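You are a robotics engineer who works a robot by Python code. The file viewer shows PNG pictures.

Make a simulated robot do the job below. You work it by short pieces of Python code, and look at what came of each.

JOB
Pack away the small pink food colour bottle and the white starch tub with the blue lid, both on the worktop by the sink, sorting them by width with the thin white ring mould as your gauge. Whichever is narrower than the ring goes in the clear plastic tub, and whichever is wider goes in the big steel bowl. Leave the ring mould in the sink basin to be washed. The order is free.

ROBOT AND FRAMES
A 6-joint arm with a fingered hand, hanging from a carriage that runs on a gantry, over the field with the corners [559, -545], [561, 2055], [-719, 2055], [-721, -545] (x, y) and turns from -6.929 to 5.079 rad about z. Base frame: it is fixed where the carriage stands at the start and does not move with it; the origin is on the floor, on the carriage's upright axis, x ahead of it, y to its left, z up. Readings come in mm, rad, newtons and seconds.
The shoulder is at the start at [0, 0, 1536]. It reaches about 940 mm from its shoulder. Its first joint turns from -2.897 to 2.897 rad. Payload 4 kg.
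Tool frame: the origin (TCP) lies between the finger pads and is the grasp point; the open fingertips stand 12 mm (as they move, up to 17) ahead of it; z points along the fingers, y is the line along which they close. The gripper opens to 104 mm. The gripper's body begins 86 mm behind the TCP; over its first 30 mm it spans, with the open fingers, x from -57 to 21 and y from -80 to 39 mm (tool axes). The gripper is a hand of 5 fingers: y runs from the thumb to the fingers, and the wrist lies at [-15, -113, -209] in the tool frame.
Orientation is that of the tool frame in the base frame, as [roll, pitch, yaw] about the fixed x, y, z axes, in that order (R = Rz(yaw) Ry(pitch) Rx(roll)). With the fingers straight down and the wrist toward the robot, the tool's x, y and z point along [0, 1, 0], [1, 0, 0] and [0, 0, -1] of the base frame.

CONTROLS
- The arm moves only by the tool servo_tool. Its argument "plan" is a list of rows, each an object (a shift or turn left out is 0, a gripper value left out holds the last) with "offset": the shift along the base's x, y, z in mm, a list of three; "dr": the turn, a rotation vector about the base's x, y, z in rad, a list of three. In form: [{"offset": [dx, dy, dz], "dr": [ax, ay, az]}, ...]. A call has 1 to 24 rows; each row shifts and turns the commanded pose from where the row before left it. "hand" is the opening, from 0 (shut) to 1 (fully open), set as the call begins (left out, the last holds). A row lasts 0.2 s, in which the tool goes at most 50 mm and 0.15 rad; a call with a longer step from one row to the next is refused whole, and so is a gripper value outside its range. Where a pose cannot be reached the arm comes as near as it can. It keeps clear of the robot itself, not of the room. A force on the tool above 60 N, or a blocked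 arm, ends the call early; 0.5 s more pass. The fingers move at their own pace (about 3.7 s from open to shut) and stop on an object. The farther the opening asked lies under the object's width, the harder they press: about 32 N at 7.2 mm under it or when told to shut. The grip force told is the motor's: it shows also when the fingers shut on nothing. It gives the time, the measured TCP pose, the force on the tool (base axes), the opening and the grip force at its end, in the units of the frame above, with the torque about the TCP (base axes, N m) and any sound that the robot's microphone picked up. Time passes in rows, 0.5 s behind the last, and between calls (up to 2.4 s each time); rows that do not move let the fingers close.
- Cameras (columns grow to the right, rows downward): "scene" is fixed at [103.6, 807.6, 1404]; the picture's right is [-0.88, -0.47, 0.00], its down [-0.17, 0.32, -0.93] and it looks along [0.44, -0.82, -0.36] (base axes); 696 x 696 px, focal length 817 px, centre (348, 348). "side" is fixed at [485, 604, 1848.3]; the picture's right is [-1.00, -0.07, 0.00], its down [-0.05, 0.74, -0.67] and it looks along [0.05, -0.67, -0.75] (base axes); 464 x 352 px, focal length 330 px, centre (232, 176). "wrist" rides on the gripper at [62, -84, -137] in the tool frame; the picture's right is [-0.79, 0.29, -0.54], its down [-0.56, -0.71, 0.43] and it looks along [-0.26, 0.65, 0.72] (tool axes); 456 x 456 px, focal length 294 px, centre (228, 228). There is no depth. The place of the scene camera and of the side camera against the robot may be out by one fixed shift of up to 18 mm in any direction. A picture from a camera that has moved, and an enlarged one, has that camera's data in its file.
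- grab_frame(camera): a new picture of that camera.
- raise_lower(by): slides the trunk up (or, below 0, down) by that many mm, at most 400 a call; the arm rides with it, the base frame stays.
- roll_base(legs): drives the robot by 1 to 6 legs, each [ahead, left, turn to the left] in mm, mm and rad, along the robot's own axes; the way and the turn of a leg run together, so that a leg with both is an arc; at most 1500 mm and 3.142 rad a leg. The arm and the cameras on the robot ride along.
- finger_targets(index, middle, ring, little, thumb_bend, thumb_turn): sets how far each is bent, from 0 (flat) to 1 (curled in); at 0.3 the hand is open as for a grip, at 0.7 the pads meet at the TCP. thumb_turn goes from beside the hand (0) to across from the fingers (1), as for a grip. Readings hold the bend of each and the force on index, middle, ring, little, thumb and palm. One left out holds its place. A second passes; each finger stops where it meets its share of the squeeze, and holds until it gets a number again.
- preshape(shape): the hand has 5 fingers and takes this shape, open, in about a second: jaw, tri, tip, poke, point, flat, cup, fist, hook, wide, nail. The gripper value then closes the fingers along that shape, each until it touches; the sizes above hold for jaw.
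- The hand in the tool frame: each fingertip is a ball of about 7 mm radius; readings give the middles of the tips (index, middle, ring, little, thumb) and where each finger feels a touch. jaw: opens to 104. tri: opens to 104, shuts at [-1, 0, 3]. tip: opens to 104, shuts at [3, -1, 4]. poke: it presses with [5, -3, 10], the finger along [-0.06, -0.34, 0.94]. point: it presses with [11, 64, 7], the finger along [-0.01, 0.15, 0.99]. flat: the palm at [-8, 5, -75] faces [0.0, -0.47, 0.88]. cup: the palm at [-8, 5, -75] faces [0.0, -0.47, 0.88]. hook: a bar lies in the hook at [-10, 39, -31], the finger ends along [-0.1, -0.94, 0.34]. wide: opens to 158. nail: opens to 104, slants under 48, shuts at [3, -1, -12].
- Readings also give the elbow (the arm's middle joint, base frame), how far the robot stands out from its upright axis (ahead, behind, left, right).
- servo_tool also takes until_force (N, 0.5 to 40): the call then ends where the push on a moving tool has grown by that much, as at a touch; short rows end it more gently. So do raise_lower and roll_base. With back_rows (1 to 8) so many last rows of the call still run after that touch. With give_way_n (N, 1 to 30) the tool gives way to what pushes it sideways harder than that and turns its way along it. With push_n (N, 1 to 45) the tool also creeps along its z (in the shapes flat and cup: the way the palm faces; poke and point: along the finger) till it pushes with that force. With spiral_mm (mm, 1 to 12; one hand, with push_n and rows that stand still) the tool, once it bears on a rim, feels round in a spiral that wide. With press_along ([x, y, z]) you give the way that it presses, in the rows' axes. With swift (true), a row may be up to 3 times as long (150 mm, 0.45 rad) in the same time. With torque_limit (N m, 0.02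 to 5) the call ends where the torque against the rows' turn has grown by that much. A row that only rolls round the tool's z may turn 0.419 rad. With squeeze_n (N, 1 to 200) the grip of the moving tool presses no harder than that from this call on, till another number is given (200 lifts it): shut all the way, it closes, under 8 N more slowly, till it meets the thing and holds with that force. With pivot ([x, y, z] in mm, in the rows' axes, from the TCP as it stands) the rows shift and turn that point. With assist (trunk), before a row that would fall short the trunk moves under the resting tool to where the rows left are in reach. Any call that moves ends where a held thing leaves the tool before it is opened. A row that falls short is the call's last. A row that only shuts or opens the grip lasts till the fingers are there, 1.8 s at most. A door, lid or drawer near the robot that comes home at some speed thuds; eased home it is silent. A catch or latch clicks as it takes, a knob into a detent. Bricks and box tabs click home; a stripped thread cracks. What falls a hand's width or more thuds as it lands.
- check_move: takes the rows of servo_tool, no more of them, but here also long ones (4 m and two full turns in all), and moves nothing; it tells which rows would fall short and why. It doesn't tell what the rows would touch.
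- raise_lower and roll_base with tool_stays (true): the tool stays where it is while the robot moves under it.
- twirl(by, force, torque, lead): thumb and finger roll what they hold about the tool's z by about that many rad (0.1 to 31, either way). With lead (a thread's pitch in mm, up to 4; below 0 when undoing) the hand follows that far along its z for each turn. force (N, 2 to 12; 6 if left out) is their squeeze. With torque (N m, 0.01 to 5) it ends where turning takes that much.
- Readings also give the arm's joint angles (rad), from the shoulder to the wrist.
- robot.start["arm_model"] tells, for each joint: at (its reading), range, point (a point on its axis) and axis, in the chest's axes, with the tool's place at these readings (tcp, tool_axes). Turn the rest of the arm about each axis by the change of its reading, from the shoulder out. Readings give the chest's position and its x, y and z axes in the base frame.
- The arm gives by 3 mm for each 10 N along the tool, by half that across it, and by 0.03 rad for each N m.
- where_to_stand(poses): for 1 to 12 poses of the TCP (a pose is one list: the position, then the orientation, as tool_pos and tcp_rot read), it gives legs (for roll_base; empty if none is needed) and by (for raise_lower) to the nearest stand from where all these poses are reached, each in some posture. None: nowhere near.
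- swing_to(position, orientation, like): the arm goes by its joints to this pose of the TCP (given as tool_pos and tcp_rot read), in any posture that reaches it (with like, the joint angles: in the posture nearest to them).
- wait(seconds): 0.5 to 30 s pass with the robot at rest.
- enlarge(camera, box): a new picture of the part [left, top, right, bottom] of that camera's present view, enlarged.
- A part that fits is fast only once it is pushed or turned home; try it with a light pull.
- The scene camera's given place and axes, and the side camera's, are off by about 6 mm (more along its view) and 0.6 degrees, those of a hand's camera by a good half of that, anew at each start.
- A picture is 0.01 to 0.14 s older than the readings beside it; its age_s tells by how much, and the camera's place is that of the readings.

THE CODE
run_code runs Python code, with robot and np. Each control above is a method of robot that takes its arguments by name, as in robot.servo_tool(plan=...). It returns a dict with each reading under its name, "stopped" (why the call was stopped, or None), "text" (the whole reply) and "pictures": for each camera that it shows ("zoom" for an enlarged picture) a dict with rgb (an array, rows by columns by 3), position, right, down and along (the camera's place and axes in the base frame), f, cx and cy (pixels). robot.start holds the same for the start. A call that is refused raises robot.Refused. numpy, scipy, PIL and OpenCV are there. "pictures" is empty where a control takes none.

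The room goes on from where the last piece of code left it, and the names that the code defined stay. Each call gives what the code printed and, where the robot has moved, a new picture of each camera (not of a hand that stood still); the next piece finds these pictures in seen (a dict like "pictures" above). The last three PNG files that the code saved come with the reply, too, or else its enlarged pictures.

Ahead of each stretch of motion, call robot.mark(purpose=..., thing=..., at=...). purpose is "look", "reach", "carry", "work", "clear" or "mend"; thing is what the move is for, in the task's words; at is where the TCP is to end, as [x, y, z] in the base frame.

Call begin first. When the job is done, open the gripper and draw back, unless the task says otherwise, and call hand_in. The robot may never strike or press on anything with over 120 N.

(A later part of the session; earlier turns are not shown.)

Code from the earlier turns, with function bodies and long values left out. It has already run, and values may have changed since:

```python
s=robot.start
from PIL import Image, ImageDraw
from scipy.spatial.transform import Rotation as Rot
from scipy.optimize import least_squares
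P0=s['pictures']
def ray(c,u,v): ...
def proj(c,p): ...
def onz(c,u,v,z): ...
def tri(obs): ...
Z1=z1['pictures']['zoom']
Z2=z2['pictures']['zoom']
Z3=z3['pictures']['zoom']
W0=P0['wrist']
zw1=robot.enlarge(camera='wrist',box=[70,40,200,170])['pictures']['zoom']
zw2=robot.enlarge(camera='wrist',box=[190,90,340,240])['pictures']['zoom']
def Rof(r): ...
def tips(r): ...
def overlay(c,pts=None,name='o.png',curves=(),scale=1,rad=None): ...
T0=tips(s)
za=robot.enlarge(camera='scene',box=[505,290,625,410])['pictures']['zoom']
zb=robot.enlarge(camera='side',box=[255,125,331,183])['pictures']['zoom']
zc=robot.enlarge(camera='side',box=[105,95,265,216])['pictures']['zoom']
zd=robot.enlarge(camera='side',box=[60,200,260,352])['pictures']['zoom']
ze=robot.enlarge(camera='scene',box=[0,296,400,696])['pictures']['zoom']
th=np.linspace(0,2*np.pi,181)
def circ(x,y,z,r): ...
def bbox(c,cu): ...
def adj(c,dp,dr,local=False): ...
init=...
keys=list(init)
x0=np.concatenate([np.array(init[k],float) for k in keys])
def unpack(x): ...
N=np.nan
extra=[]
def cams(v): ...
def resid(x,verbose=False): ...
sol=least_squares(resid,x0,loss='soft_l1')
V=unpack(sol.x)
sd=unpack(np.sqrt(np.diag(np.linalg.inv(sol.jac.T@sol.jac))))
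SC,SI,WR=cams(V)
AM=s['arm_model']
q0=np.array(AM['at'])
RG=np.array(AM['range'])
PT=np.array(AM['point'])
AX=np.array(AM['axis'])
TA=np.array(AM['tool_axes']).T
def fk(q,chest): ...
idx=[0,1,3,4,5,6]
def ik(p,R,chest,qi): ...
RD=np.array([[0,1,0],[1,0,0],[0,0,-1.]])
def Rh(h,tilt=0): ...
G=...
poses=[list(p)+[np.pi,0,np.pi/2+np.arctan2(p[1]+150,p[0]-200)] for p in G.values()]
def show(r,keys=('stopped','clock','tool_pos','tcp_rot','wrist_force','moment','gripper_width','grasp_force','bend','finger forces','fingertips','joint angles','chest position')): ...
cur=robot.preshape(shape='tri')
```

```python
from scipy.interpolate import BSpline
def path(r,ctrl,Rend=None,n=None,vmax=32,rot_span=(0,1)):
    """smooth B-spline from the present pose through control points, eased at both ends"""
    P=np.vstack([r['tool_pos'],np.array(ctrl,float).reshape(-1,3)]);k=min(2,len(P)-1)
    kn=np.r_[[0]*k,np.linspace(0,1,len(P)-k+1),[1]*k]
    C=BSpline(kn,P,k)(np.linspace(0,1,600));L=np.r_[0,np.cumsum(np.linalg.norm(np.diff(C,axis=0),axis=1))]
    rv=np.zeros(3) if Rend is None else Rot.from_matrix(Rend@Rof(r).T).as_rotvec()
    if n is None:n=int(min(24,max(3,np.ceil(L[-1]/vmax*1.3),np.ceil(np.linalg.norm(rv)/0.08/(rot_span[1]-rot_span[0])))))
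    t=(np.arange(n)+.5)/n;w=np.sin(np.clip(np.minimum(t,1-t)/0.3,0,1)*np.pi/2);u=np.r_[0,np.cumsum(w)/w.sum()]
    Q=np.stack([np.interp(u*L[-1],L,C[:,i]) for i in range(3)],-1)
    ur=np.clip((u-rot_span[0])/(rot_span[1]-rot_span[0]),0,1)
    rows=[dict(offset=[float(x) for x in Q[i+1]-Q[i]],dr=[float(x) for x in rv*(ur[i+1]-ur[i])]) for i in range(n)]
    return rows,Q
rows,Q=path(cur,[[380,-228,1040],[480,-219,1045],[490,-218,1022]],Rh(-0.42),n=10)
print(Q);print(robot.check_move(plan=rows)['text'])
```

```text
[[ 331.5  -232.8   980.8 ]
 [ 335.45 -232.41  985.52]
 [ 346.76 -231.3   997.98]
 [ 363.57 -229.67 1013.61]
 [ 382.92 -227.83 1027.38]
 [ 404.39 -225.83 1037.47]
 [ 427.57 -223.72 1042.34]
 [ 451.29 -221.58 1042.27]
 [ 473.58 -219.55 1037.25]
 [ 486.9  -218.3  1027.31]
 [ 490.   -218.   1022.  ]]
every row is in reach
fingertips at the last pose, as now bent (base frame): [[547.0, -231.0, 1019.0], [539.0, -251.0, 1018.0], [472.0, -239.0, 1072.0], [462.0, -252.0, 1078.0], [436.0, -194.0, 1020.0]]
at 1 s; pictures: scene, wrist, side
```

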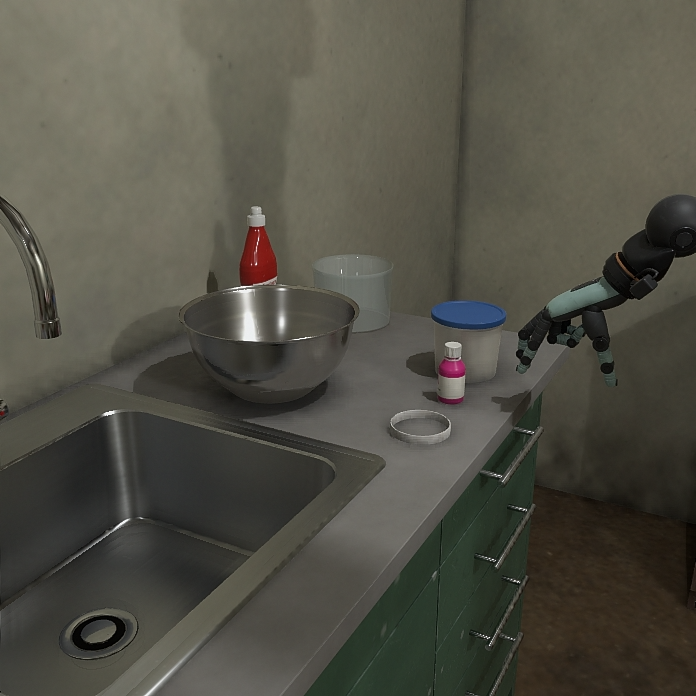

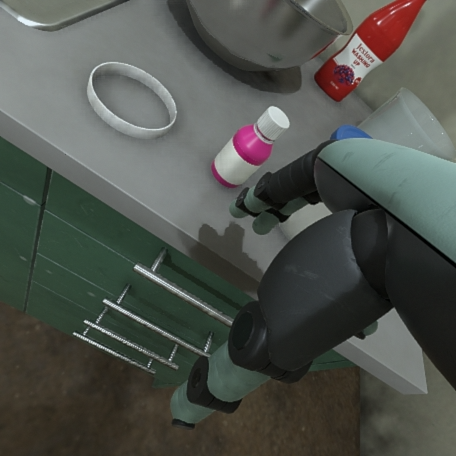

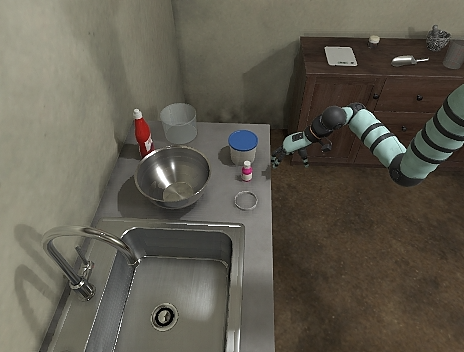

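```python
LOG=[]
def go(rows,**kw):
    global cur
    cur=robot.servo_tool(plan=rows,**kw);LOG.append(cur);show(cur);return cur
go(rows,hand=0.5)
W1=cur['pictures']['wrist'];R1=cur
def model_curves(V):
    H=V['H'][0];a=V['ring'];b=V['bot'];l=V['lid'];w=V['bowl'];c=V['ctub']
    return [circ(a[0],a[1],H+a[2],a[3]),circ(b[0],b[1],H+b[2],b[3]),circ(b[0],b[1],H+3,b[4]),circ(l[0],l[1],H+l[2],l[3]),circ(l[0],l[1],H+3,l[4]),circ(w[0],w[1],H+w[2],w[3]),circ(c[0],c[1],H+c[2],c[3]),circ(c[0],c[1],H,c[4])]
overlay(WR(W1),tips(cur),'a.png',model_curves(V),scale=2,rad=7)
zf=robot.enlarge(camera='scene',box=[395,260,515,380])['pictures']['zoom']
overlay(SC(zf),tips(cur),'b.png',model_curves(V),rad=7)
zg=robot.enlarge(camera='side',box=[210,125,286,183])['pictures']['zoom']
overlay(SI(zg),tips(cur),'c.png',model_curves(V),scale=2,rad=7)
```

```text
stopped None
clock 3.4
tool_pos [488.6, -217.7, 1021.6]
tcp_rot [-3.14, -0.003, 1.15]
wrist_force [0.7, -0.1, 0.1]
moment [-0.01, -0.01, -0.01]
gripper_width 50.3
grasp_force 0.0
bend [0.5, 0.5, 0.95, 0.96, 0.5, 1.0]
finger forces [0.1, 0.0, 0.0, 0.0, 0.0, 0.0]
fingertips [[9.9, 32.5, 3.4], [-9.6, 33.3, 4.3], [-26.4, -7.1, -54.7], [-41.3, -10.1, -62.6], [-0.1, -32.9, 2.5]]
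joint angles [0.473, 0.173, 0.0, 1.695, -0.099, -1.223, 0.051]
chest position [0.1, -0.6, 1535.8]
joints allow a turn about the tool's z of [0.0, 0.0]
Traceback (most recent call last):
  File "code9", line 6, in <module>
    W1=cur['pictures']['wrist'];R1=cur
       ~~~~~~~~~~~~~~~^^^^^^^^^
KeyError: 'wrist'
at 3 s; pictures: scene, wrist, side
```

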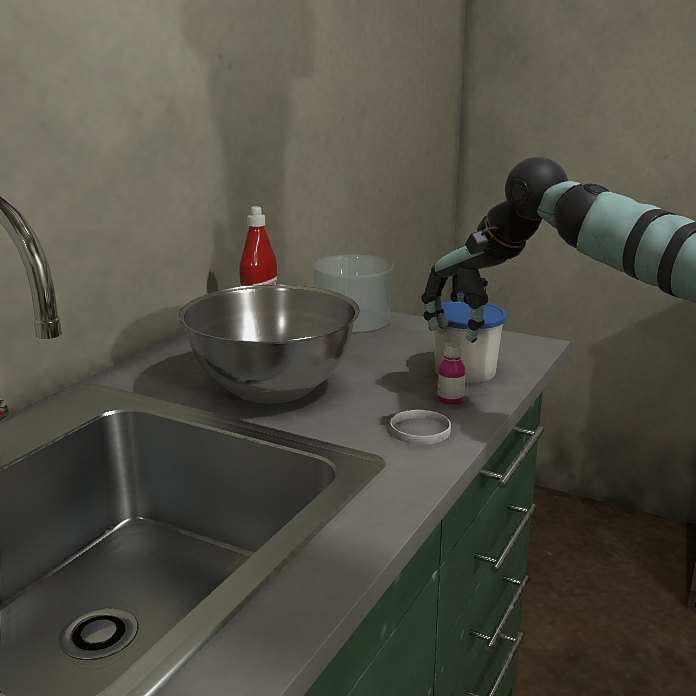

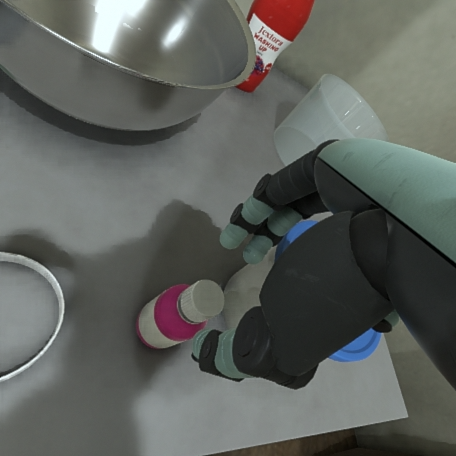

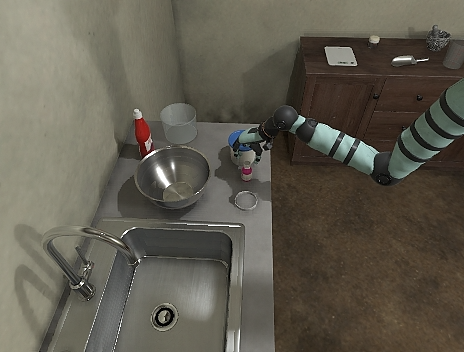

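```python
W1=seen['wrist'];R1=cur
def model_curves(V):
    H=V['H'][0];a=V['ring'];b=V['bot'];l=V['lid'];w=V['bowl'];c=V['ctub']
    return [circ(a[0],a[1],H+a[2],a[3]),circ(b[0],b[1],H+b[2],b[3]),circ(b[0],b[1],H+3,b[4]),circ(l[0],l[1],H+l[2],l[3]),circ(l[0],l[1],H+3,l[4]),circ(w[0],w[1],H+w[2],w[3]),circ(c[0],c[1],H+c[2],c[3]),circ(c[0],c[1],H,c[4])]
overlay(WR(W1),tips(cur),'a.png',model_curves(V),scale=2,rad=7)
zf=robot.enlarge(camera='scene',box=[395,260,515,380])['pictures']['zoom']
overlay(SC(zf),tips(cur),'b.png',model_curves(V),rad=7)
zg=robot.enlarge(camera='side',box=[210,125,286,183])['pictures']['zoom']
overlay(SI(zg),tips(cur),'c.png',model_curves(V),scale=2,rad=7)
```

```text
at 3 s; pictures: a.png, b.png, c.png
```

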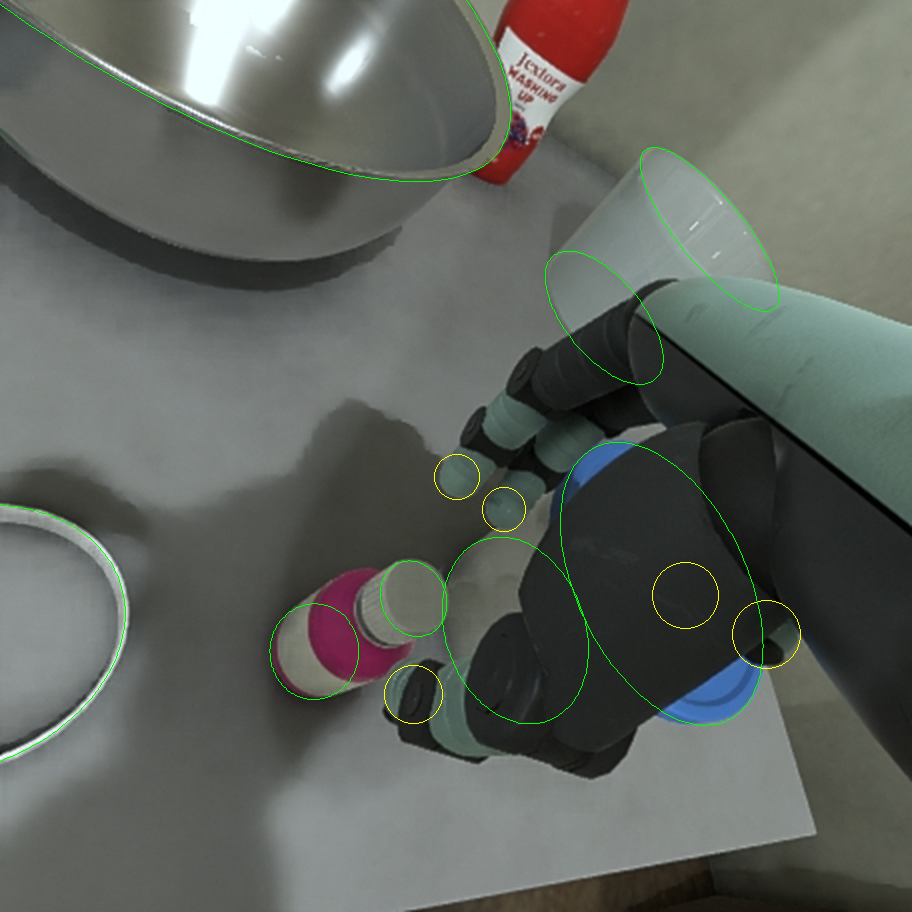

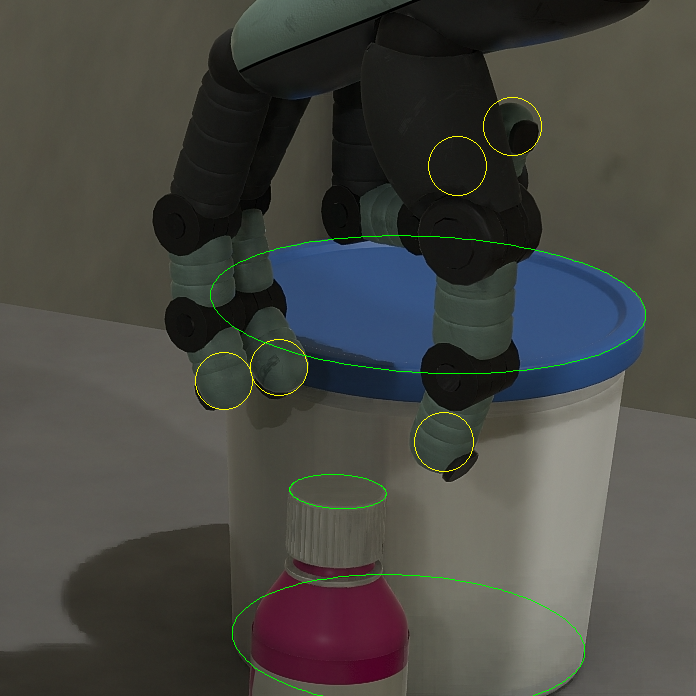

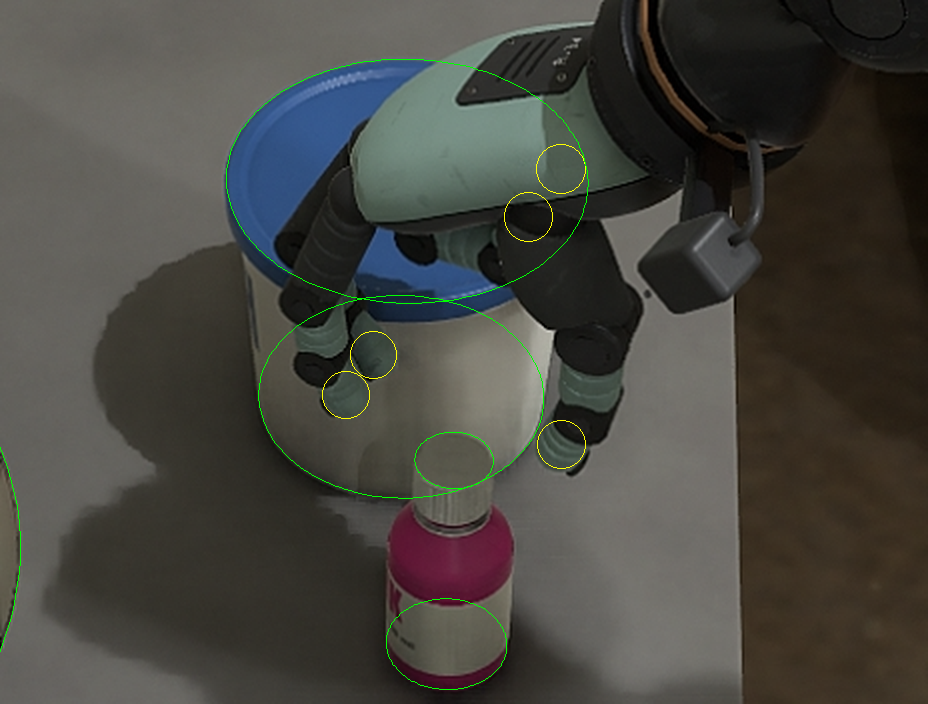

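```python
rows,Q=path(cur,[[489.9,-217.9,992]],Rh(-0.42),n=4)
go(rows)
STILL=lambda n:[dict(offset=[0,0,0]) for _ in range(n)]
go(STILL(1),hand=0.0,squeeze_n=12)
zf=robot.enlarge(camera='scene',box=[395,290,515,410])['pictures']['zoom']
```

```text
stopped None
clock 4.6
tool_pos [488.2, -218.4, 993.0]
tcp_rot [3.141, -0.001, 1.15]
wrist_force [0.4, -0.9, -0.8]
moment [0.02, -0.02, 0.0]
gripper_width 50.3
grasp_force 0.0
bend [0.5, 0.5, 0.95, 0.96, 0.5, 1.0]
finger forces [0.0, 0.1, 0.0, 0.1, 0.0, 0.0]
fingertips [[9.9, 32.5, 3.4], [-9.6, 33.3, 4.3], [-26.4, -7.1, -54.7], [-41.3, -10.1, -62.6], [-0.1, -32.9, 2.5]]
joint angles [0.466, 0.164, 0.0, 1.616, -0.07, -1.134, 0.024]
chest position [0.1, -0.6, 1535.8]
joints allow a turn about the tool's z of [0.0, 0.0]
stopped None
clock 6.7
tool_pos [488.0, -218.3, 992.6]
tcp_rot [3.141, -0.001, 1.15]
wrist_force [-0.8, 0.9, 0.1]
moment [-0.02, 0.0, 0.01]
gripper_width 14.6
grasp_force 12.2
bend [0.64, 0.65, 0.99, 1.0, 0.64, 1.0]
finger forces [6.3, 6.7, 0.1, 0.0, 12.5, 0.0]
fingertips [[7.2, 15.7, 3.3], [-10.1, 13.3, 4.3], [-25.2, -7.0, -61.4], [-41.8, -10.4, -66.6], [0.0, -16.3, 3.4]]
joint angles [0.466, 0.164, 0.0, 1.614, -0.068, -1.133, 0.024]
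chest position [0.1, -0.6, 1535.8]
mean force [-0.08, -0.22, 0.26]
touch [[4.9, 11.0, 3.6], [-7.9, 9.0, 4.3], None, None, [-0.4, -10.5, 2.9]]
joints allow a turn about the tool's z of [0.0, 0.0]
at 7 s; pictures: scene, wrist, side, 025_zoom.png
```

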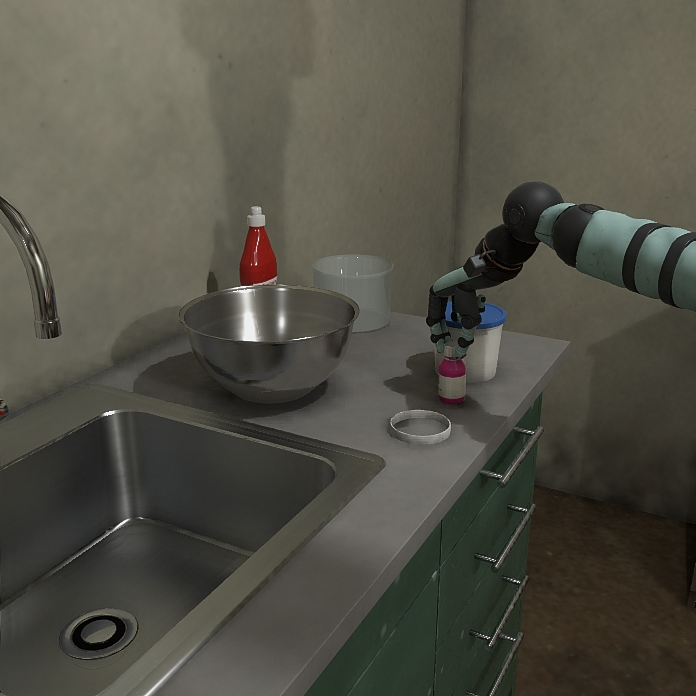

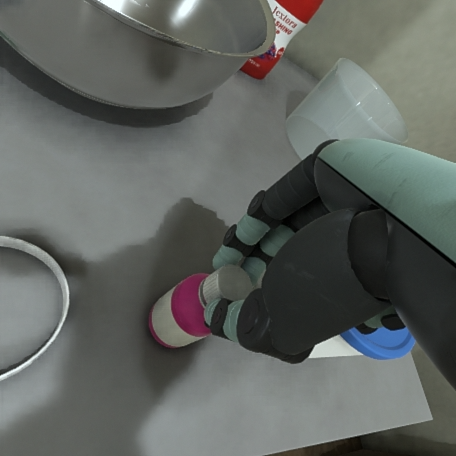

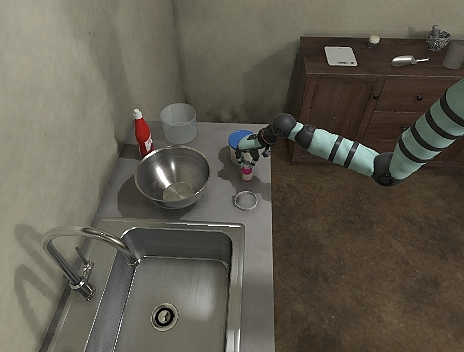

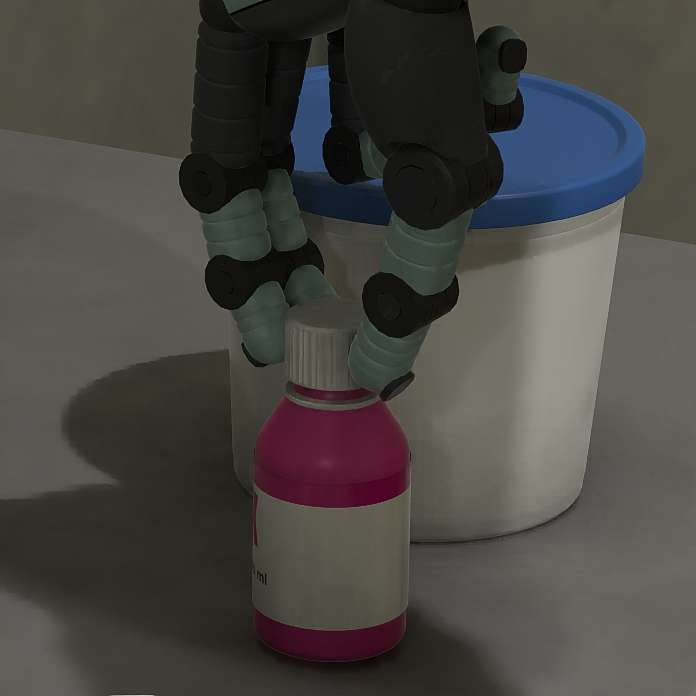

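```python
robot.mark(purpose='carry',thing='small pink food colour bottle',at=[781,-462,996])
rows,Q=path(cur,[[489,-218,1105],[530,-240,1132]],None,n=8)
go(rows)
if cur['stopped'] is None and cur['finger forces'][4]>8 and cur['gripper_width']>12:
    cur=robot.roll_base(legs=[[165,-150,0]]);print(cur['text'])
```

```text
stopped None
clock 9.0
tool_pos [532.4, -240.6, 1132.3]
tcp_rot [3.141, -0.001, 1.15]
wrist_force [-0.5, -0.2, -0.8]
moment [0.02, -0.04, -0.01]
gripper_width 13.7
grasp_force 11.8
bend [0.64, 0.65, 1.0, 1.0, 0.64, 1.0]
finger forces [7.0, 6.1, 0.0, 0.0, 11.6, 0.1]
fingertips [[7.0, 14.9, 4.9], [-9.8, 12.5, 4.2], [-26.9, -4.1, -66.1], [-43.2, -7.7, -69.7], [0.0, -16.3, 3.4]]
joint angles [0.592, 0.461, 0.0, 1.676, -0.955, -1.443, 0.813]
chest position [0.1, -0.6, 1536.2]
touch [[5.6, 10.7, 3.9], [-7.6, 8.8, 3.2], None, None, [-0.1, -10.6, 2.7]]
joints allow a turn about the tool's z of [0.0, 0.0]
clock: 12.0
tool_pos: [548.7, -254.2, 1131.9]
tcp_rot: [3.141, -0.001, 1.15]
wrist_force: [0.5, 0.7, -0.8]
moment: [-0.01, 0.0, -0.02]
gripper_width: 13.8
grasp_force: 11.7
shape: tri
bend: [0.64, 0.65, 1.0, 1.0, 0.64, 1.0]
finger forces: [7.8, 5.4, 0.0, 0.1, 11.8, 0.1]
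fingertips: [[7.1, 13.7, 4.2], [-9.8, 12.5, 4.2], [-26.9, -4.1, -66.1], [-43.2, -7.7, -69.7], [-0.1, -16.6, 3.4]]
touch: [[6.0, 10.2, 3.6], [-7.9, 8.6, 3.2], -, -, [0.2, -10.4, 3.7]]
joint angles: [0.592, 0.461, 0.0, 1.674, -0.958, -1.443, 0.815]
elbow: [182.5, -124.9, 1216.7]
trunk travel left (down, up): [-567.0, 31.0]
robot x, y, heading: [17.9, -14.5, -0.004]
stands out: [580.0, 98.0, 98.0, 306.0]
chest position: [16.3, -15.2, 1536.1]
chest axes: [[1.0, 0.0, 0.0], [0.0, 1.0, 0.0], [0.0, 0.0, 1.0]]
stops so far: 1
stopped in leg 1: the robot was blocked (the scanner: something stands in the base's way); the commanded pose is now the measured one
at 12 s; pictures: scene, wrist, side
```

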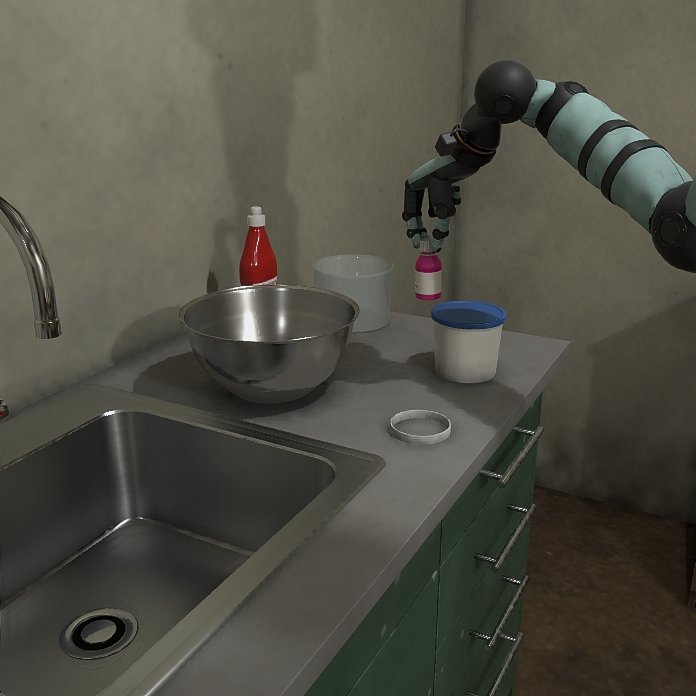

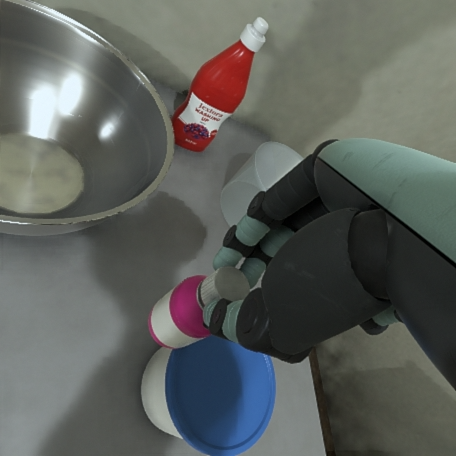

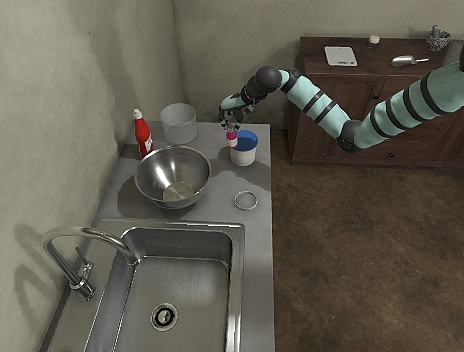

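```python
W2=seen['wrist'];R2=cur
zf=robot.enlarge(camera='scene',box=[370,190,490,310])['pictures']['zoom']
def pose(p,h,t=0): return [float(x) for x in p]+[float(x) for x in Rot.from_matrix(Rh(h,t)).as_euler('xyz')]
def wts(ps):
    r=robot.where_to_stand(poses=ps);return r.get('legs'),r.get('by')
for h in(-0.6,-0.42,-0.2,0,0.2):
    print('ct',h,wts([pose([781,-462,1130],h),pose([781,-462,994],h)]))
for h in(-0.2,0,0.2,0.4):
    print('bowl',h,wts([pose([739,-128,1160],h),pose([739,-128,1005],h)]))
for h in(0,0.4,0.8):
    print('sink',h,wts([pose([690,130,970],h),pose([690,130,755],h)]))
for x in (850,900,950,1000,1100):
    for y in(-462,-130,130):
        print(x,y,wts([pose([x,y,1130],0)]))
```

```text
ct -0.6 ([[225.0, -150.0, 0.0]], -100.0)
ct -0.42 ([[225.0, -150.0, 0.0]], -100.0)
ct -0.2 ([[225.0, -225.0, 0.0]], -100.0)
ct 0 ([[225.0, -300.0, 0.0]], -100.0)
ct 0.2 ([[150.0, -450.0, 0.0]], -100.0)
bowl -0.2 ([[150.0, -75.0, 0.0]], 0.0)
bowl 0 ([[150.0, -75.0, 0.0]], 0.0)
bowl 0.2 ([[150.0, -75.0, 0.0]], -100.0)
bowl 0.4 ([[225.0, -225.0, 0.0]], 0.0)
sink 0 ([[75.0, 75.0, 0.0]], -300.0)
sink 0.4 ([[75.0, 0.0, 0.0]], -400.0)
sink 0.8 ([[150.0, -150.0, 0.0]], -300.0)
850 -462 ([[300.0, -150.0, 0.0]], 0.0)
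850 -130 ([[225.0, 0.0, 0.0]], 0.0)
850 130 ([[225.0, 0.0, 0.0]], 0.0)
900 -462 ([[300.0, -225.0, 0.0]], 0.0)
900 -130 ([[225.0, -75.0, 0.0]], -100.0)
900 130 ([[225.0, 75.0, 0.0]], -100.0)
950 -462 ([[375.0, -225.0, 0.0]], 0.0)
950 -130 ([[300.0, -75.0, 0.0]], 0.0)
950 130 ([[300.0, 75.0, 0.0]], 0.0)
1000 -462 ([[450.0, -150.0, 0.0]], 0.0)
1000 -130 ([[375.0, 0.0, 0.0]], 0.0)
1000 130 ([[375.0, 0.0, 0.0]], 0.0)
1100 -462 ([[525.0, -225.0, 0.0]], 0.0)
1100 -130 ([[450.0, -75.0, 0.0]], 0.0)
1100 130 ([[450.0, 75.0, 0.0]], 0.0)
at 12 s; pictures: scene, wrist, side, 030_zoom.png
```

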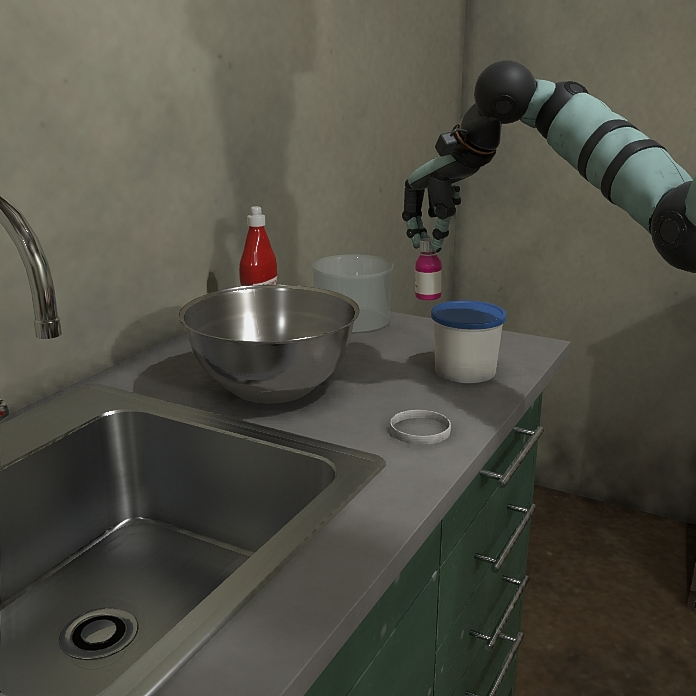

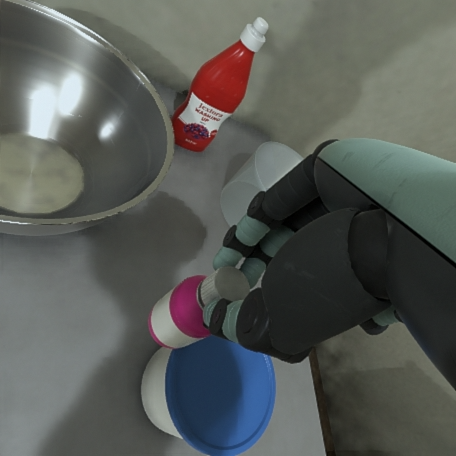

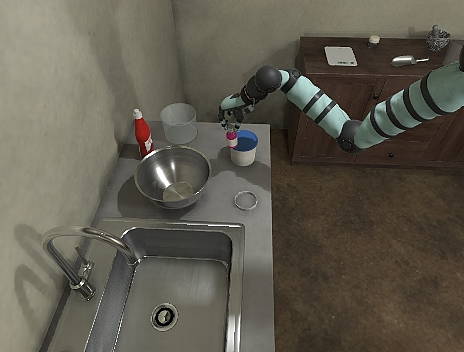

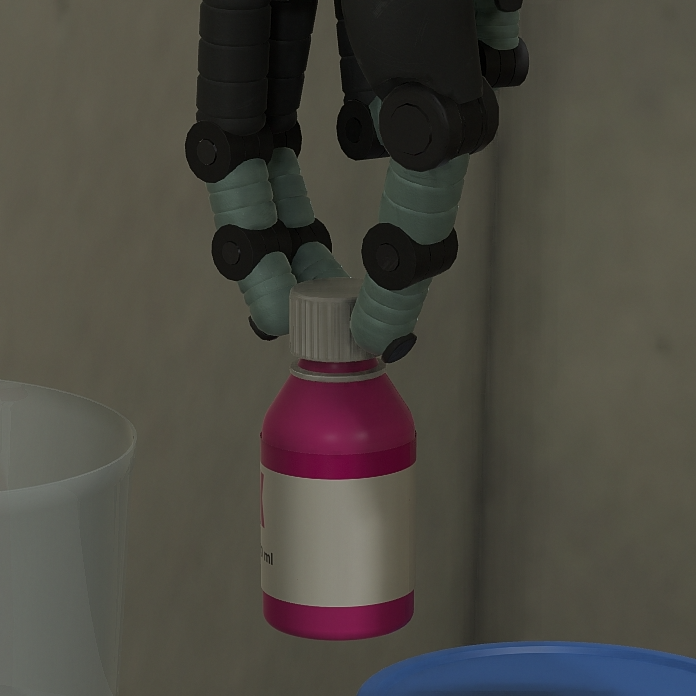

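```python
def aligned(p,ch,mis=0.0):
    d=np.array(p[:2])-ch[:2];return np.arctan2(d[1],d[0])-np.arcsin(15/np.linalg.norm(d))+mis
def sim(Q,hs,ch,qi=None,tilt=0):
    out=[];q=qi
    ts=np.broadcast_to(tilt,(len(Q),))
    for p,h,t in zip(Q,hs,ts):
        q,e=ik(np.array(p,float),Rh(h,t),ch,[-h,0.3,0,1.3,0,-0.8,0] if q is None else q);out.append(np.r_[q,e])
    return np.array(out)
fake=lambda p,h:dict(tool_pos=list(p),tcp_rot=pose(p,h)[3:])
for ch in([180,-165,1536],[200,-100,1536],[240,-20,1536],[200,-100,1566],[100,-100,1536],[60,-100,1536],[40,-60,1536],[60,-100,1566]):
    ch=np.array(ch,float)
    a=[508,-327,1003];b=[739,-128,1140]
    h0=aligned(a,ch,0.04);h1=aligned(b,ch,0.04)
    rows,Q=path(fake(a,h0),[[508,-327,1050],[560,-282,1145],b],Rh(h1),n=16)
    hs=[aligned(p,ch,0.04) for p in Q]
    o=sim(Q,hs,ch)
    c=[781,-462,994];oc=sim([c],[aligned(c,ch)],ch)
    c=[739,-128,1003];ob=sim([c],[aligned(c,ch)],ch)
    print(ch,'q5',o[:,4],'err',o[:,7].max().round(1),'\n   ct',oc[0],'bowl',ob[0])
```

```text
[ 180. -165. 1536.] q5 [-0.18 -0.2  -0.26 -0.52  1.07  0.31  0.2   0.17  0.16  0.16  0.17  0.18
  0.21  0.25  0.32  0.39  0.43] err 0.0 
   ct [ 0.48  0.56  0.    1.02 -0.   -0.93  0.    0.  ] bowl [-0.04  0.23  0.    1.56  0.   -1.14  0.    0.  ]
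[ 200. -100. 1536.] q5 [-0.18 -0.19 -0.25 -0.49  1.2   0.32  0.2   0.17  0.16  0.16  0.16  0.17
  0.19  0.21  0.25  0.28  0.3 ] err 0.0 
   ct [ 0.58  0.62  0.    0.92 -0.   -0.89  0.    0.  ] bowl [ 0.08  0.17  0.    1.63  0.   -1.16  0.    0.  ]
[ 240.  -20. 1536.] q5 [-0.17 -0.18 -0.23 -0.43 -1.47 -1.47  0.21  0.17  0.16  0.15  0.15  0.16
  0.17  0.18  0.2   0.21  0.22] err 15.1 
   ct [ 0.71  0.68  0.    0.81 -0.   -0.84  0.    0.  ] bowl [ 0.24  0.1   0.    1.73  0.   -1.18  0.    0.  ]
[ 200. -100. 1566.] q5 [-0.12 -0.13 -0.15 -0.21 -0.4  -1.47 -1.47 -1.47 -1.47 -1.47 -1.47 -1.47
 -1.47 -1.47 -1.47 -1.3  -1.23] err 16.8 
   ct [ 0.58  0.64  0.    0.78 -0.   -0.78  0.    0.  ] bowl [ 0.08  0.17  0.    1.55  0.   -1.07  0.    0.  ]
[ 100. -100. 1536.] q5 [-0.14 -0.15 -0.18 -0.28 -0.72  0.74  0.34  0.29  0.29  0.32  0.39  0.62
  0.62 -0.78 -0.53 -0.41 -0.38] err 2.9 
   ct [ 0.5   0.98  0.    0.21  0.01 -0.48  0.   27.91] bowl [ 0.07  0.46  0.    1.22  0.   -1.03  0.    0.  ]
[  60. -100. 1536.] q5 [-0.12 -0.13 -0.16 -0.22 -0.43 -1.14 -1.47 -1.47 -1.47 -1.34 -1.06 -0.74
 -0.47 -0.31 -0.23 -0.19 -0.18] err 3.8 
   ct [ 0.48  0.99  0.    0.21  0.02 -0.43  0.   55.34] bowl [ 0.06  0.59  0.    0.99 -0.   -0.94  0.    0.  ]
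[  40.  -60. 1536.] q5 [-0.11 -0.11 -0.13 -0.17 -0.28 -0.58 -0.98 -1.06 -0.96 -0.78 -0.57 -0.39
 -0.27 -0.2  -0.16 -0.14 -0.13] err 0.0 
   ct [ 0.51  1.    0.    0.21  0.02 -0.38  0.   84.03] bowl [ 0.12  0.69  0.    0.82 -0.   -0.86  0.    0.  ]
[  60. -100. 1566.] q5 [-0.09 -0.1  -0.11 -0.14 -0.2  -0.34 -0.59 -0.7  -0.66 -0.53 -0.4  -0.3
 -0.22 -0.17 -0.14 -0.13 -0.12] err 0.0 
   ct [ 0.48  0.95  0.    0.21  0.02 -0.37  0.   68.24] bowl [ 0.06  0.61  0.    0.86 -0.   -0.83  0.    0.  ]
at 12 s; pictures: none, as the robot has not moved
```

```python
cur=robot.roll_base(legs=[[165,-140,0]]);print(cur['text'])
```

```text
clock: 14.0
tool_pos: [548.5, -254.7, 1131.2]
tcp_rot: [3.141, -0.001, 1.15]
wrist_force: [0.0, -0.2, -0.5]
moment: [0.01, 0.02, -0.01]
gripper_width: 13.7
grasp_force: 12.0
shape: tri
bend: [0.64, 0.65, 1.0, 1.0, 0.64, 1.0]
finger forces: [8.0, 4.8, 0.1, 0.1, 11.4, 0.1]
fingertips: [[7.1, 13.7, 4.2], [-10.4, 13.4, 3.7], [-26.9, -4.1, -66.1], [-43.2, -7.7, -69.7], [-0.3, -16.4, 3.1]]
touch: [[4.9, 10.1, 3.9], [-7.6, 9.5, 4.2], -, -, [0.3, -11.0, 2.9]]
joint angles: [0.592, 0.461, 0.0, 1.674, -0.958, -1.443, 0.815]
elbow: [182.2, -127.1, 1219.4]
trunk travel left (down, up): [-567.0, 31.0]
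robot x, y, heading: [13.8, -15.2, 0.0]
stands out: [580.0, 98.0, 98.0, 306.0]
chest position: [16.6, -16.7, 1535.1]
chest axes: [[1.0, 0.0, 0.0], [0.0, 1.0, 0.0], [0.0, 0.0, 1.0]]
stops so far: 2
stopped in leg 1: the robot was blocked (the scanner: something stands in the base's way); the commanded pose is now the measured one
at 14 s; pictures: scene, wrist, side
```

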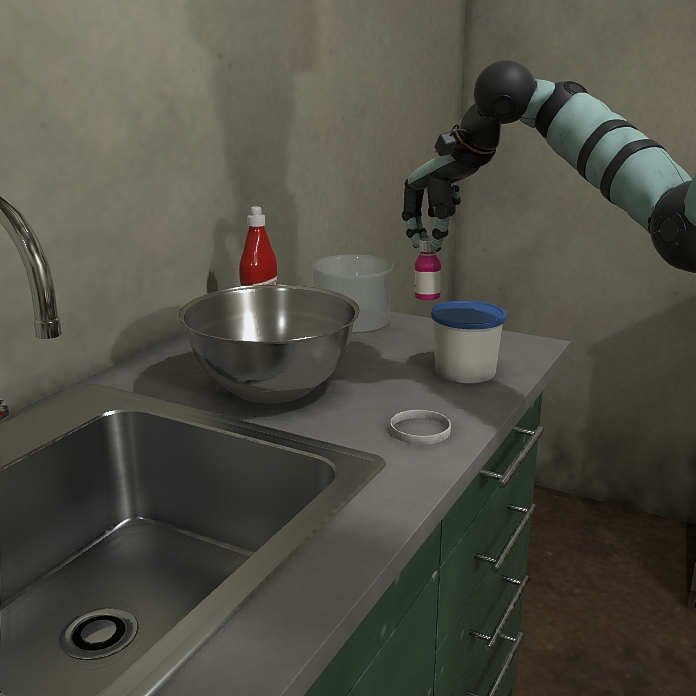

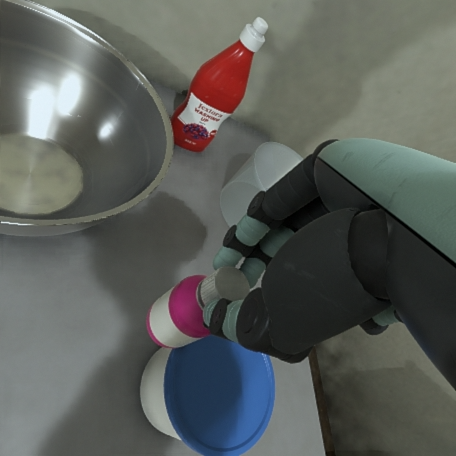

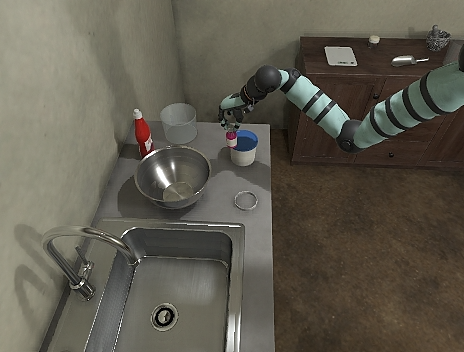

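```python
cur=robot.roll_base(legs=[[-6,-310,0]]);print(cur['text'])
```

```text
clock: 15.7
tool_pos: [548.5, -254.7, 1131.2]
tcp_rot: [3.141, -0.001, 1.15]
wrist_force: [0.4, 0.3, -0.9]
moment: [0.02, 0.0, 0.01]
gripper_width: 13.7
grasp_force: 12.3
shape: tri
bend: [0.64, 0.65, 1.0, 1.0, 0.64, 1.0]
finger forces: [8.0, 4.9, 0.0, 0.1, 11.4, 0.0]
fingertips: [[7.1, 13.7, 4.2], [-10.4, 13.4, 3.7], [-26.9, -4.1, -66.1], [-43.2, -7.7, -69.7], [-0.3, -16.4, 3.1]]
touch: [[4.7, 9.5, 4.3], [-7.6, 8.7, 3.9], -, -, [-0.1, -11.2, 2.9]]
joint angles: [0.592, 0.461, 0.0, 1.674, -0.958, -1.443, 0.815]
elbow: [182.2, -127.1, 1219.4]
trunk travel left (down, up): [-567.0, 31.0]
robot x, y, heading: [13.8, -15.2, 0.0]
stands out: [580.0, 98.0, 98.0, 306.0]
chest position: [16.6, -16.7, 1535.1]
chest axes: [[1.0, 0.0, 0.0], [0.0, 1.0, 0.0], [0.0, 0.0, 1.0]]
stops so far: 3
stopped in leg 1: the robot was blocked (the scanner: something stands in the base's way); the commanded pose is now the measured one
at 16 s; pictures: scene, wrist, side
```

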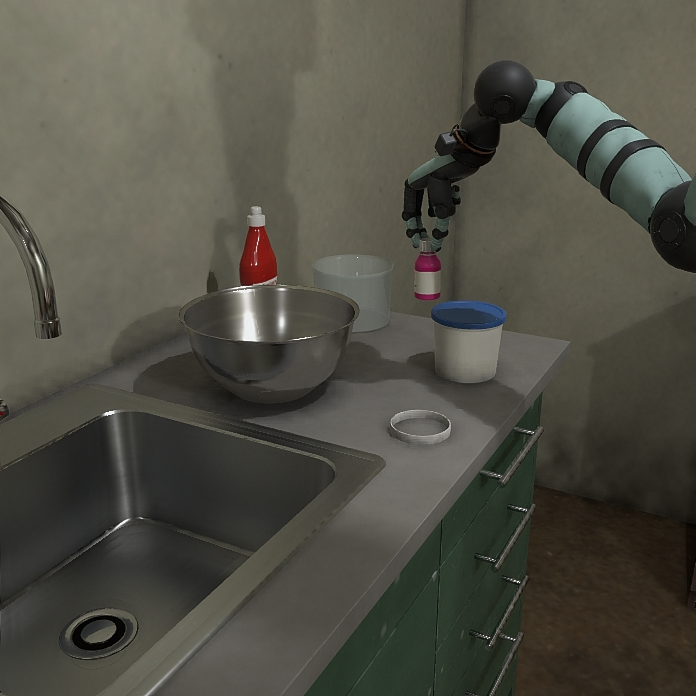

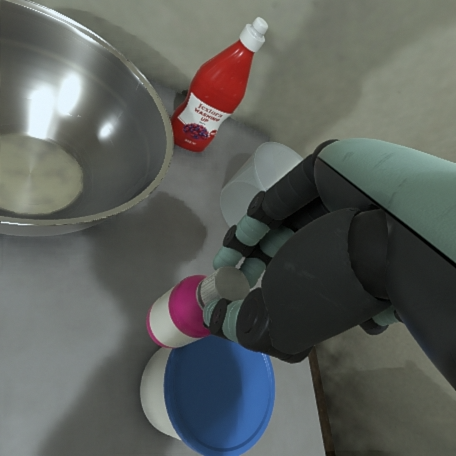

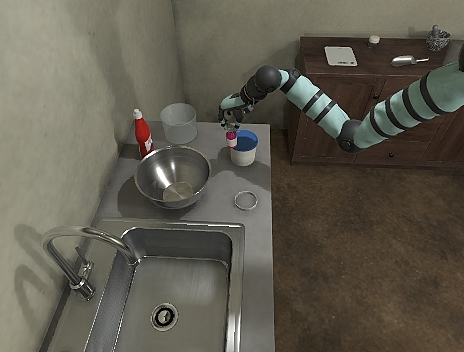

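```python
for ang in(-0.0,-0.4,-0.785,-1.1,-1.571,-2.0,-2.356):
    out=[]
    for D in(770,845,920,995,1070,1145,1220):
        p=[16+D*np.cos(ang),-16+D*np.sin(ang),1250]
        l,b=wts([pose(p,ang)]);out.append((l,b))
    print(ang,out)
print(robot.where_to_stand(poses=[pose([781,-462,1130],-0.42)])['text'])
im=np.asarray(seen['scene']['rgb']).astype(float);Image.fromarray(np.clip((im/255)**0.6*330,0,255).astype(np.uint8)).save('a.png')
im=np.asarray(seen['side']['rgb']).astype(float);Image.fromarray(np.clip((im/255)**0.6*330,0,255).astype(np.uint8)).resize((928,704)).save('b.png')
```

```text
-0.0 [([[150.0, 0.0, 0.0]], 0.0), ([[225.0, 0.0, 0.0]], 0.0), ([[300.0, 0.0, 0.0]], 0.0), ([[375.0, 0.0, 0.0]], 0.0), ([[450.0, 0.0, 0.0]], 0.0), ([[525.0, 0.0, 0.0]], 0.0), ([[539.1, 0.1, 0.0]], 0.0)]
-0.4 [([[150.0, 0.0, 0.0]], 0.0), ([[150.0, -75.0, 0.0]], 0.0), ([[225.0, -150.0, 0.0]], 0.0), ([[300.0, -150.0, 0.0]], 0.0), ([[375.0, -150.0, 0.0]], 0.0), ([[450.0, -150.0, 0.0]], 0.0), ([[539.1, -149.9, 0.0]], 0.0)]
-0.785 [([[150.0, -75.0, 0.0]], 0.0), ([[150.0, -150.0, 0.0]], 0.0), ([[225.0, -150.0, 0.0]], 0.0), ([[225.0, -225.0, 0.0]], 0.0), ([[300.0, -300.0, 0.0]], 0.0), ([[300.0, -375.0, 0.0]], 0.0), ([[375.0, -450.0, 0.0]], 0.0)]
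-1.1 [([[150.0, -75.0, 0.0]], 0.0), ([[150.0, -150.0, 0.0]], 0.0), ([[150.0, -225.0, 0.0]], 0.0), ([[150.0, -300.0, 0.0]], 0.0), ([[150.0, -375.0, 0.0]], 0.0), ([[225.0, -450.0, 0.0]], 0.0), ([[225.2, -528.9, 0.0]], 0.0)]
-1.571 [([[150.0, -150.0, 0.0]], 0.0), ([[-150.0, -225.0, 0.0]], 0.0), ([[0.0, -300.0, 0.0]], 0.0), ([[0.0, -375.0, 0.0]], 0.0), ([[0.0, -450.0, 0.0]], 0.0), ([[0.2, -528.8, 0.0]], 0.0), ([[0.2, -528.8, 0.0]], 0.0)]
-2.0 [([[-150.0, -75.0, 0.0]], 0.0), ([[-150.0, -150.0, 0.0]], 0.0), ([[-150.0, -225.0, 0.0]], 0.0), ([[-150.0, -300.0, 0.0]], 0.0), ([[-150.0, -375.0, 0.0]], 0.0), ([[-225.0, -450.0, 0.0]], 0.0), ([[-224.8, -528.8, 0.0]], 0.0)]
-2.356 [([[-150.0, 0.0, 0.0]], 0.0), ([[-150.0, -150.0, 0.0]], 0.0), ([[-150.0, -225.0, 0.0]], 0.0), ([[-225.0, -300.0, 0.0]], 0.0), ([[-300.0, -300.0, 0.0]], 0.0), ([[-375.0, -300.0, 0.0]], 0.0), ([[-375.0, -450.0, 0.0]], 0.0)]
legs: [[225.0, -150.0, 0.0]]
by: 0.0
at 16 s; pictures: scene, wrist, side, a.png, b.png
```

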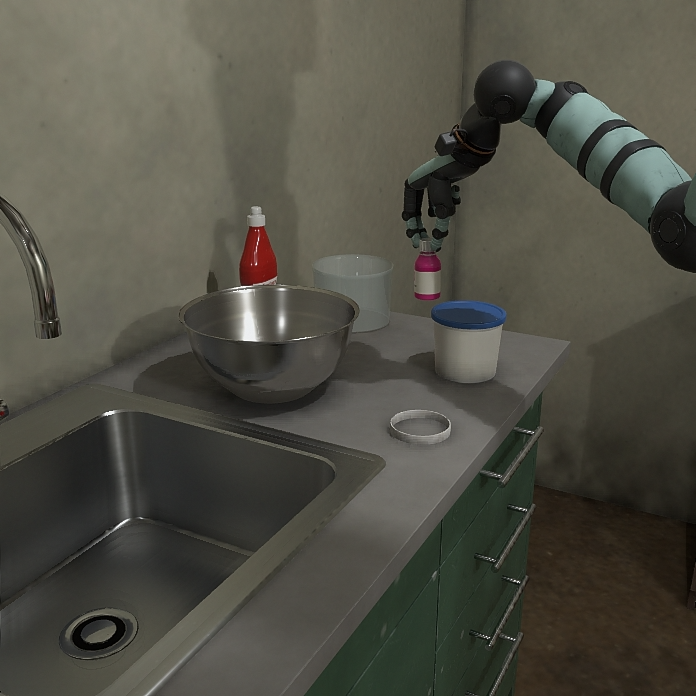

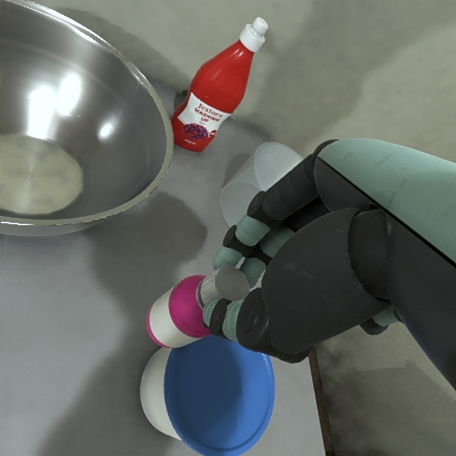

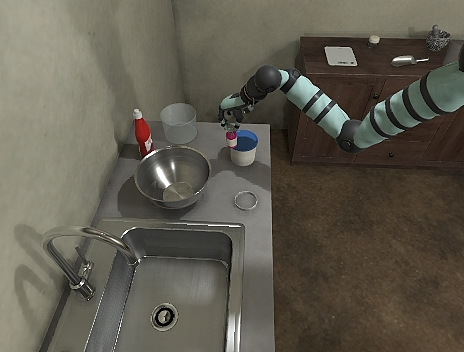

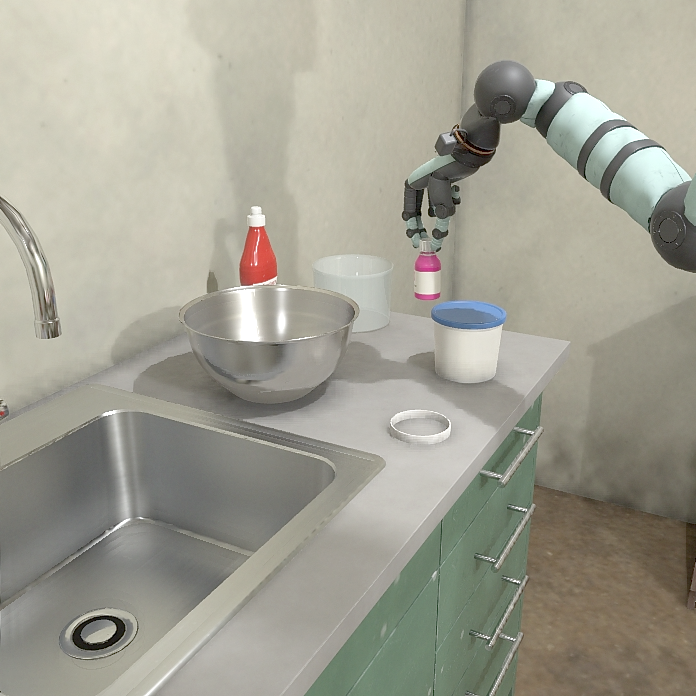

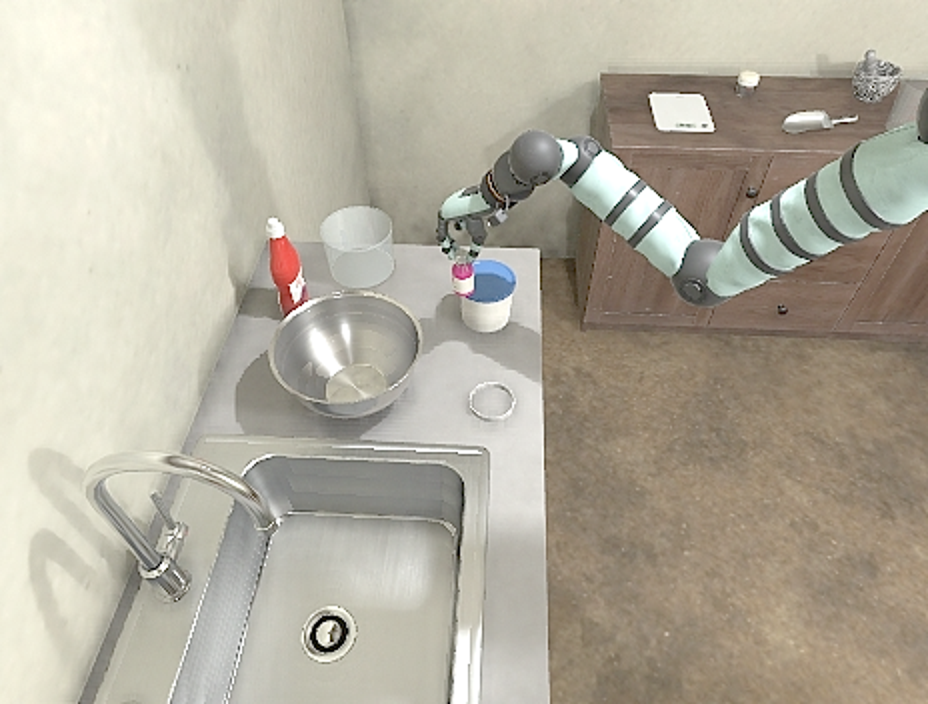

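```python
ch=np.array(cur['chest position']);leg=np.array([255,36,0.])
tgt=np.array([781,-462,1128.])-leg
h=aligned(tgt,ch,0.035);print(tgt,h)
rows,Q=path(cur,[tgt],Rh(h),n=10)
u=np.r_[0,np.cumsum([r['dr'][2] for r in rows])]
print(sim(Q,-0.42+u,ch,np.array(cur['joint angles'])))
dn=[[781,-462,z] for z in(1128,1060,994)]
print(sim(dn,[h]*3,ch+leg))
print(robot.check_move(plan=rows+[dict(offset=[0,0,-136])])['text'])
```

```text
[ 526. -498. 1128.] -0.7434473476034377
[[ 0.59  0.47  0.    1.68 -1.   -1.45  0.86  0.  ]
 [ 0.6   0.46  0.    1.67 -0.96 -1.44  0.81  0.  ]
 [ 0.62  0.47  0.    1.66 -0.83 -1.44  0.69  0.  ]
 [ 0.65  0.47  0.    1.62 -0.66 -1.43  0.54  0.  ]
 [ 0.67  0.49  0.    1.58 -0.51 -1.41  0.4   0.  ]
 [ 0.69  0.52  0.    1.53 -0.38 -1.39  0.29  0.  ]
 [ 0.72  0.55  0.    1.46 -0.29 -1.36  0.2   0.  ]
 [ 0.75  0.59  0.    1.38 -0.21 -1.33  0.14  0.  ]
 [ 0.77  0.64  0.    1.3  -0.16 -1.29  0.09  0.  ]
 [ 0.79  0.68  0.    1.23 -0.12 -1.26  0.07  0.  ]
 [ 0.8   0.69  0.    1.2  -0.11 -1.25  0.06  0.  ]]
[[ 0.8   0.69  0.    1.2  -0.11 -1.25  0.06  0.  ]
 [ 0.79  0.67  0.    1.04 -0.06 -1.06  0.01  0.  ]
 [ 0.79  0.69  0.    0.79 -0.04 -0.84 -0.01  0.  ]]
every row is in reach
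fingertips at the last pose, as now bent (base frame): [[542.0, -503.0, 988.0], [531.0, -516.0, 988.0], [506.0, -516.0, 1058.0], [493.0, -526.0, 1062.0], [516.0, -488.0, 989.0]]
at 16 s; pictures: scene, wrist, side
```

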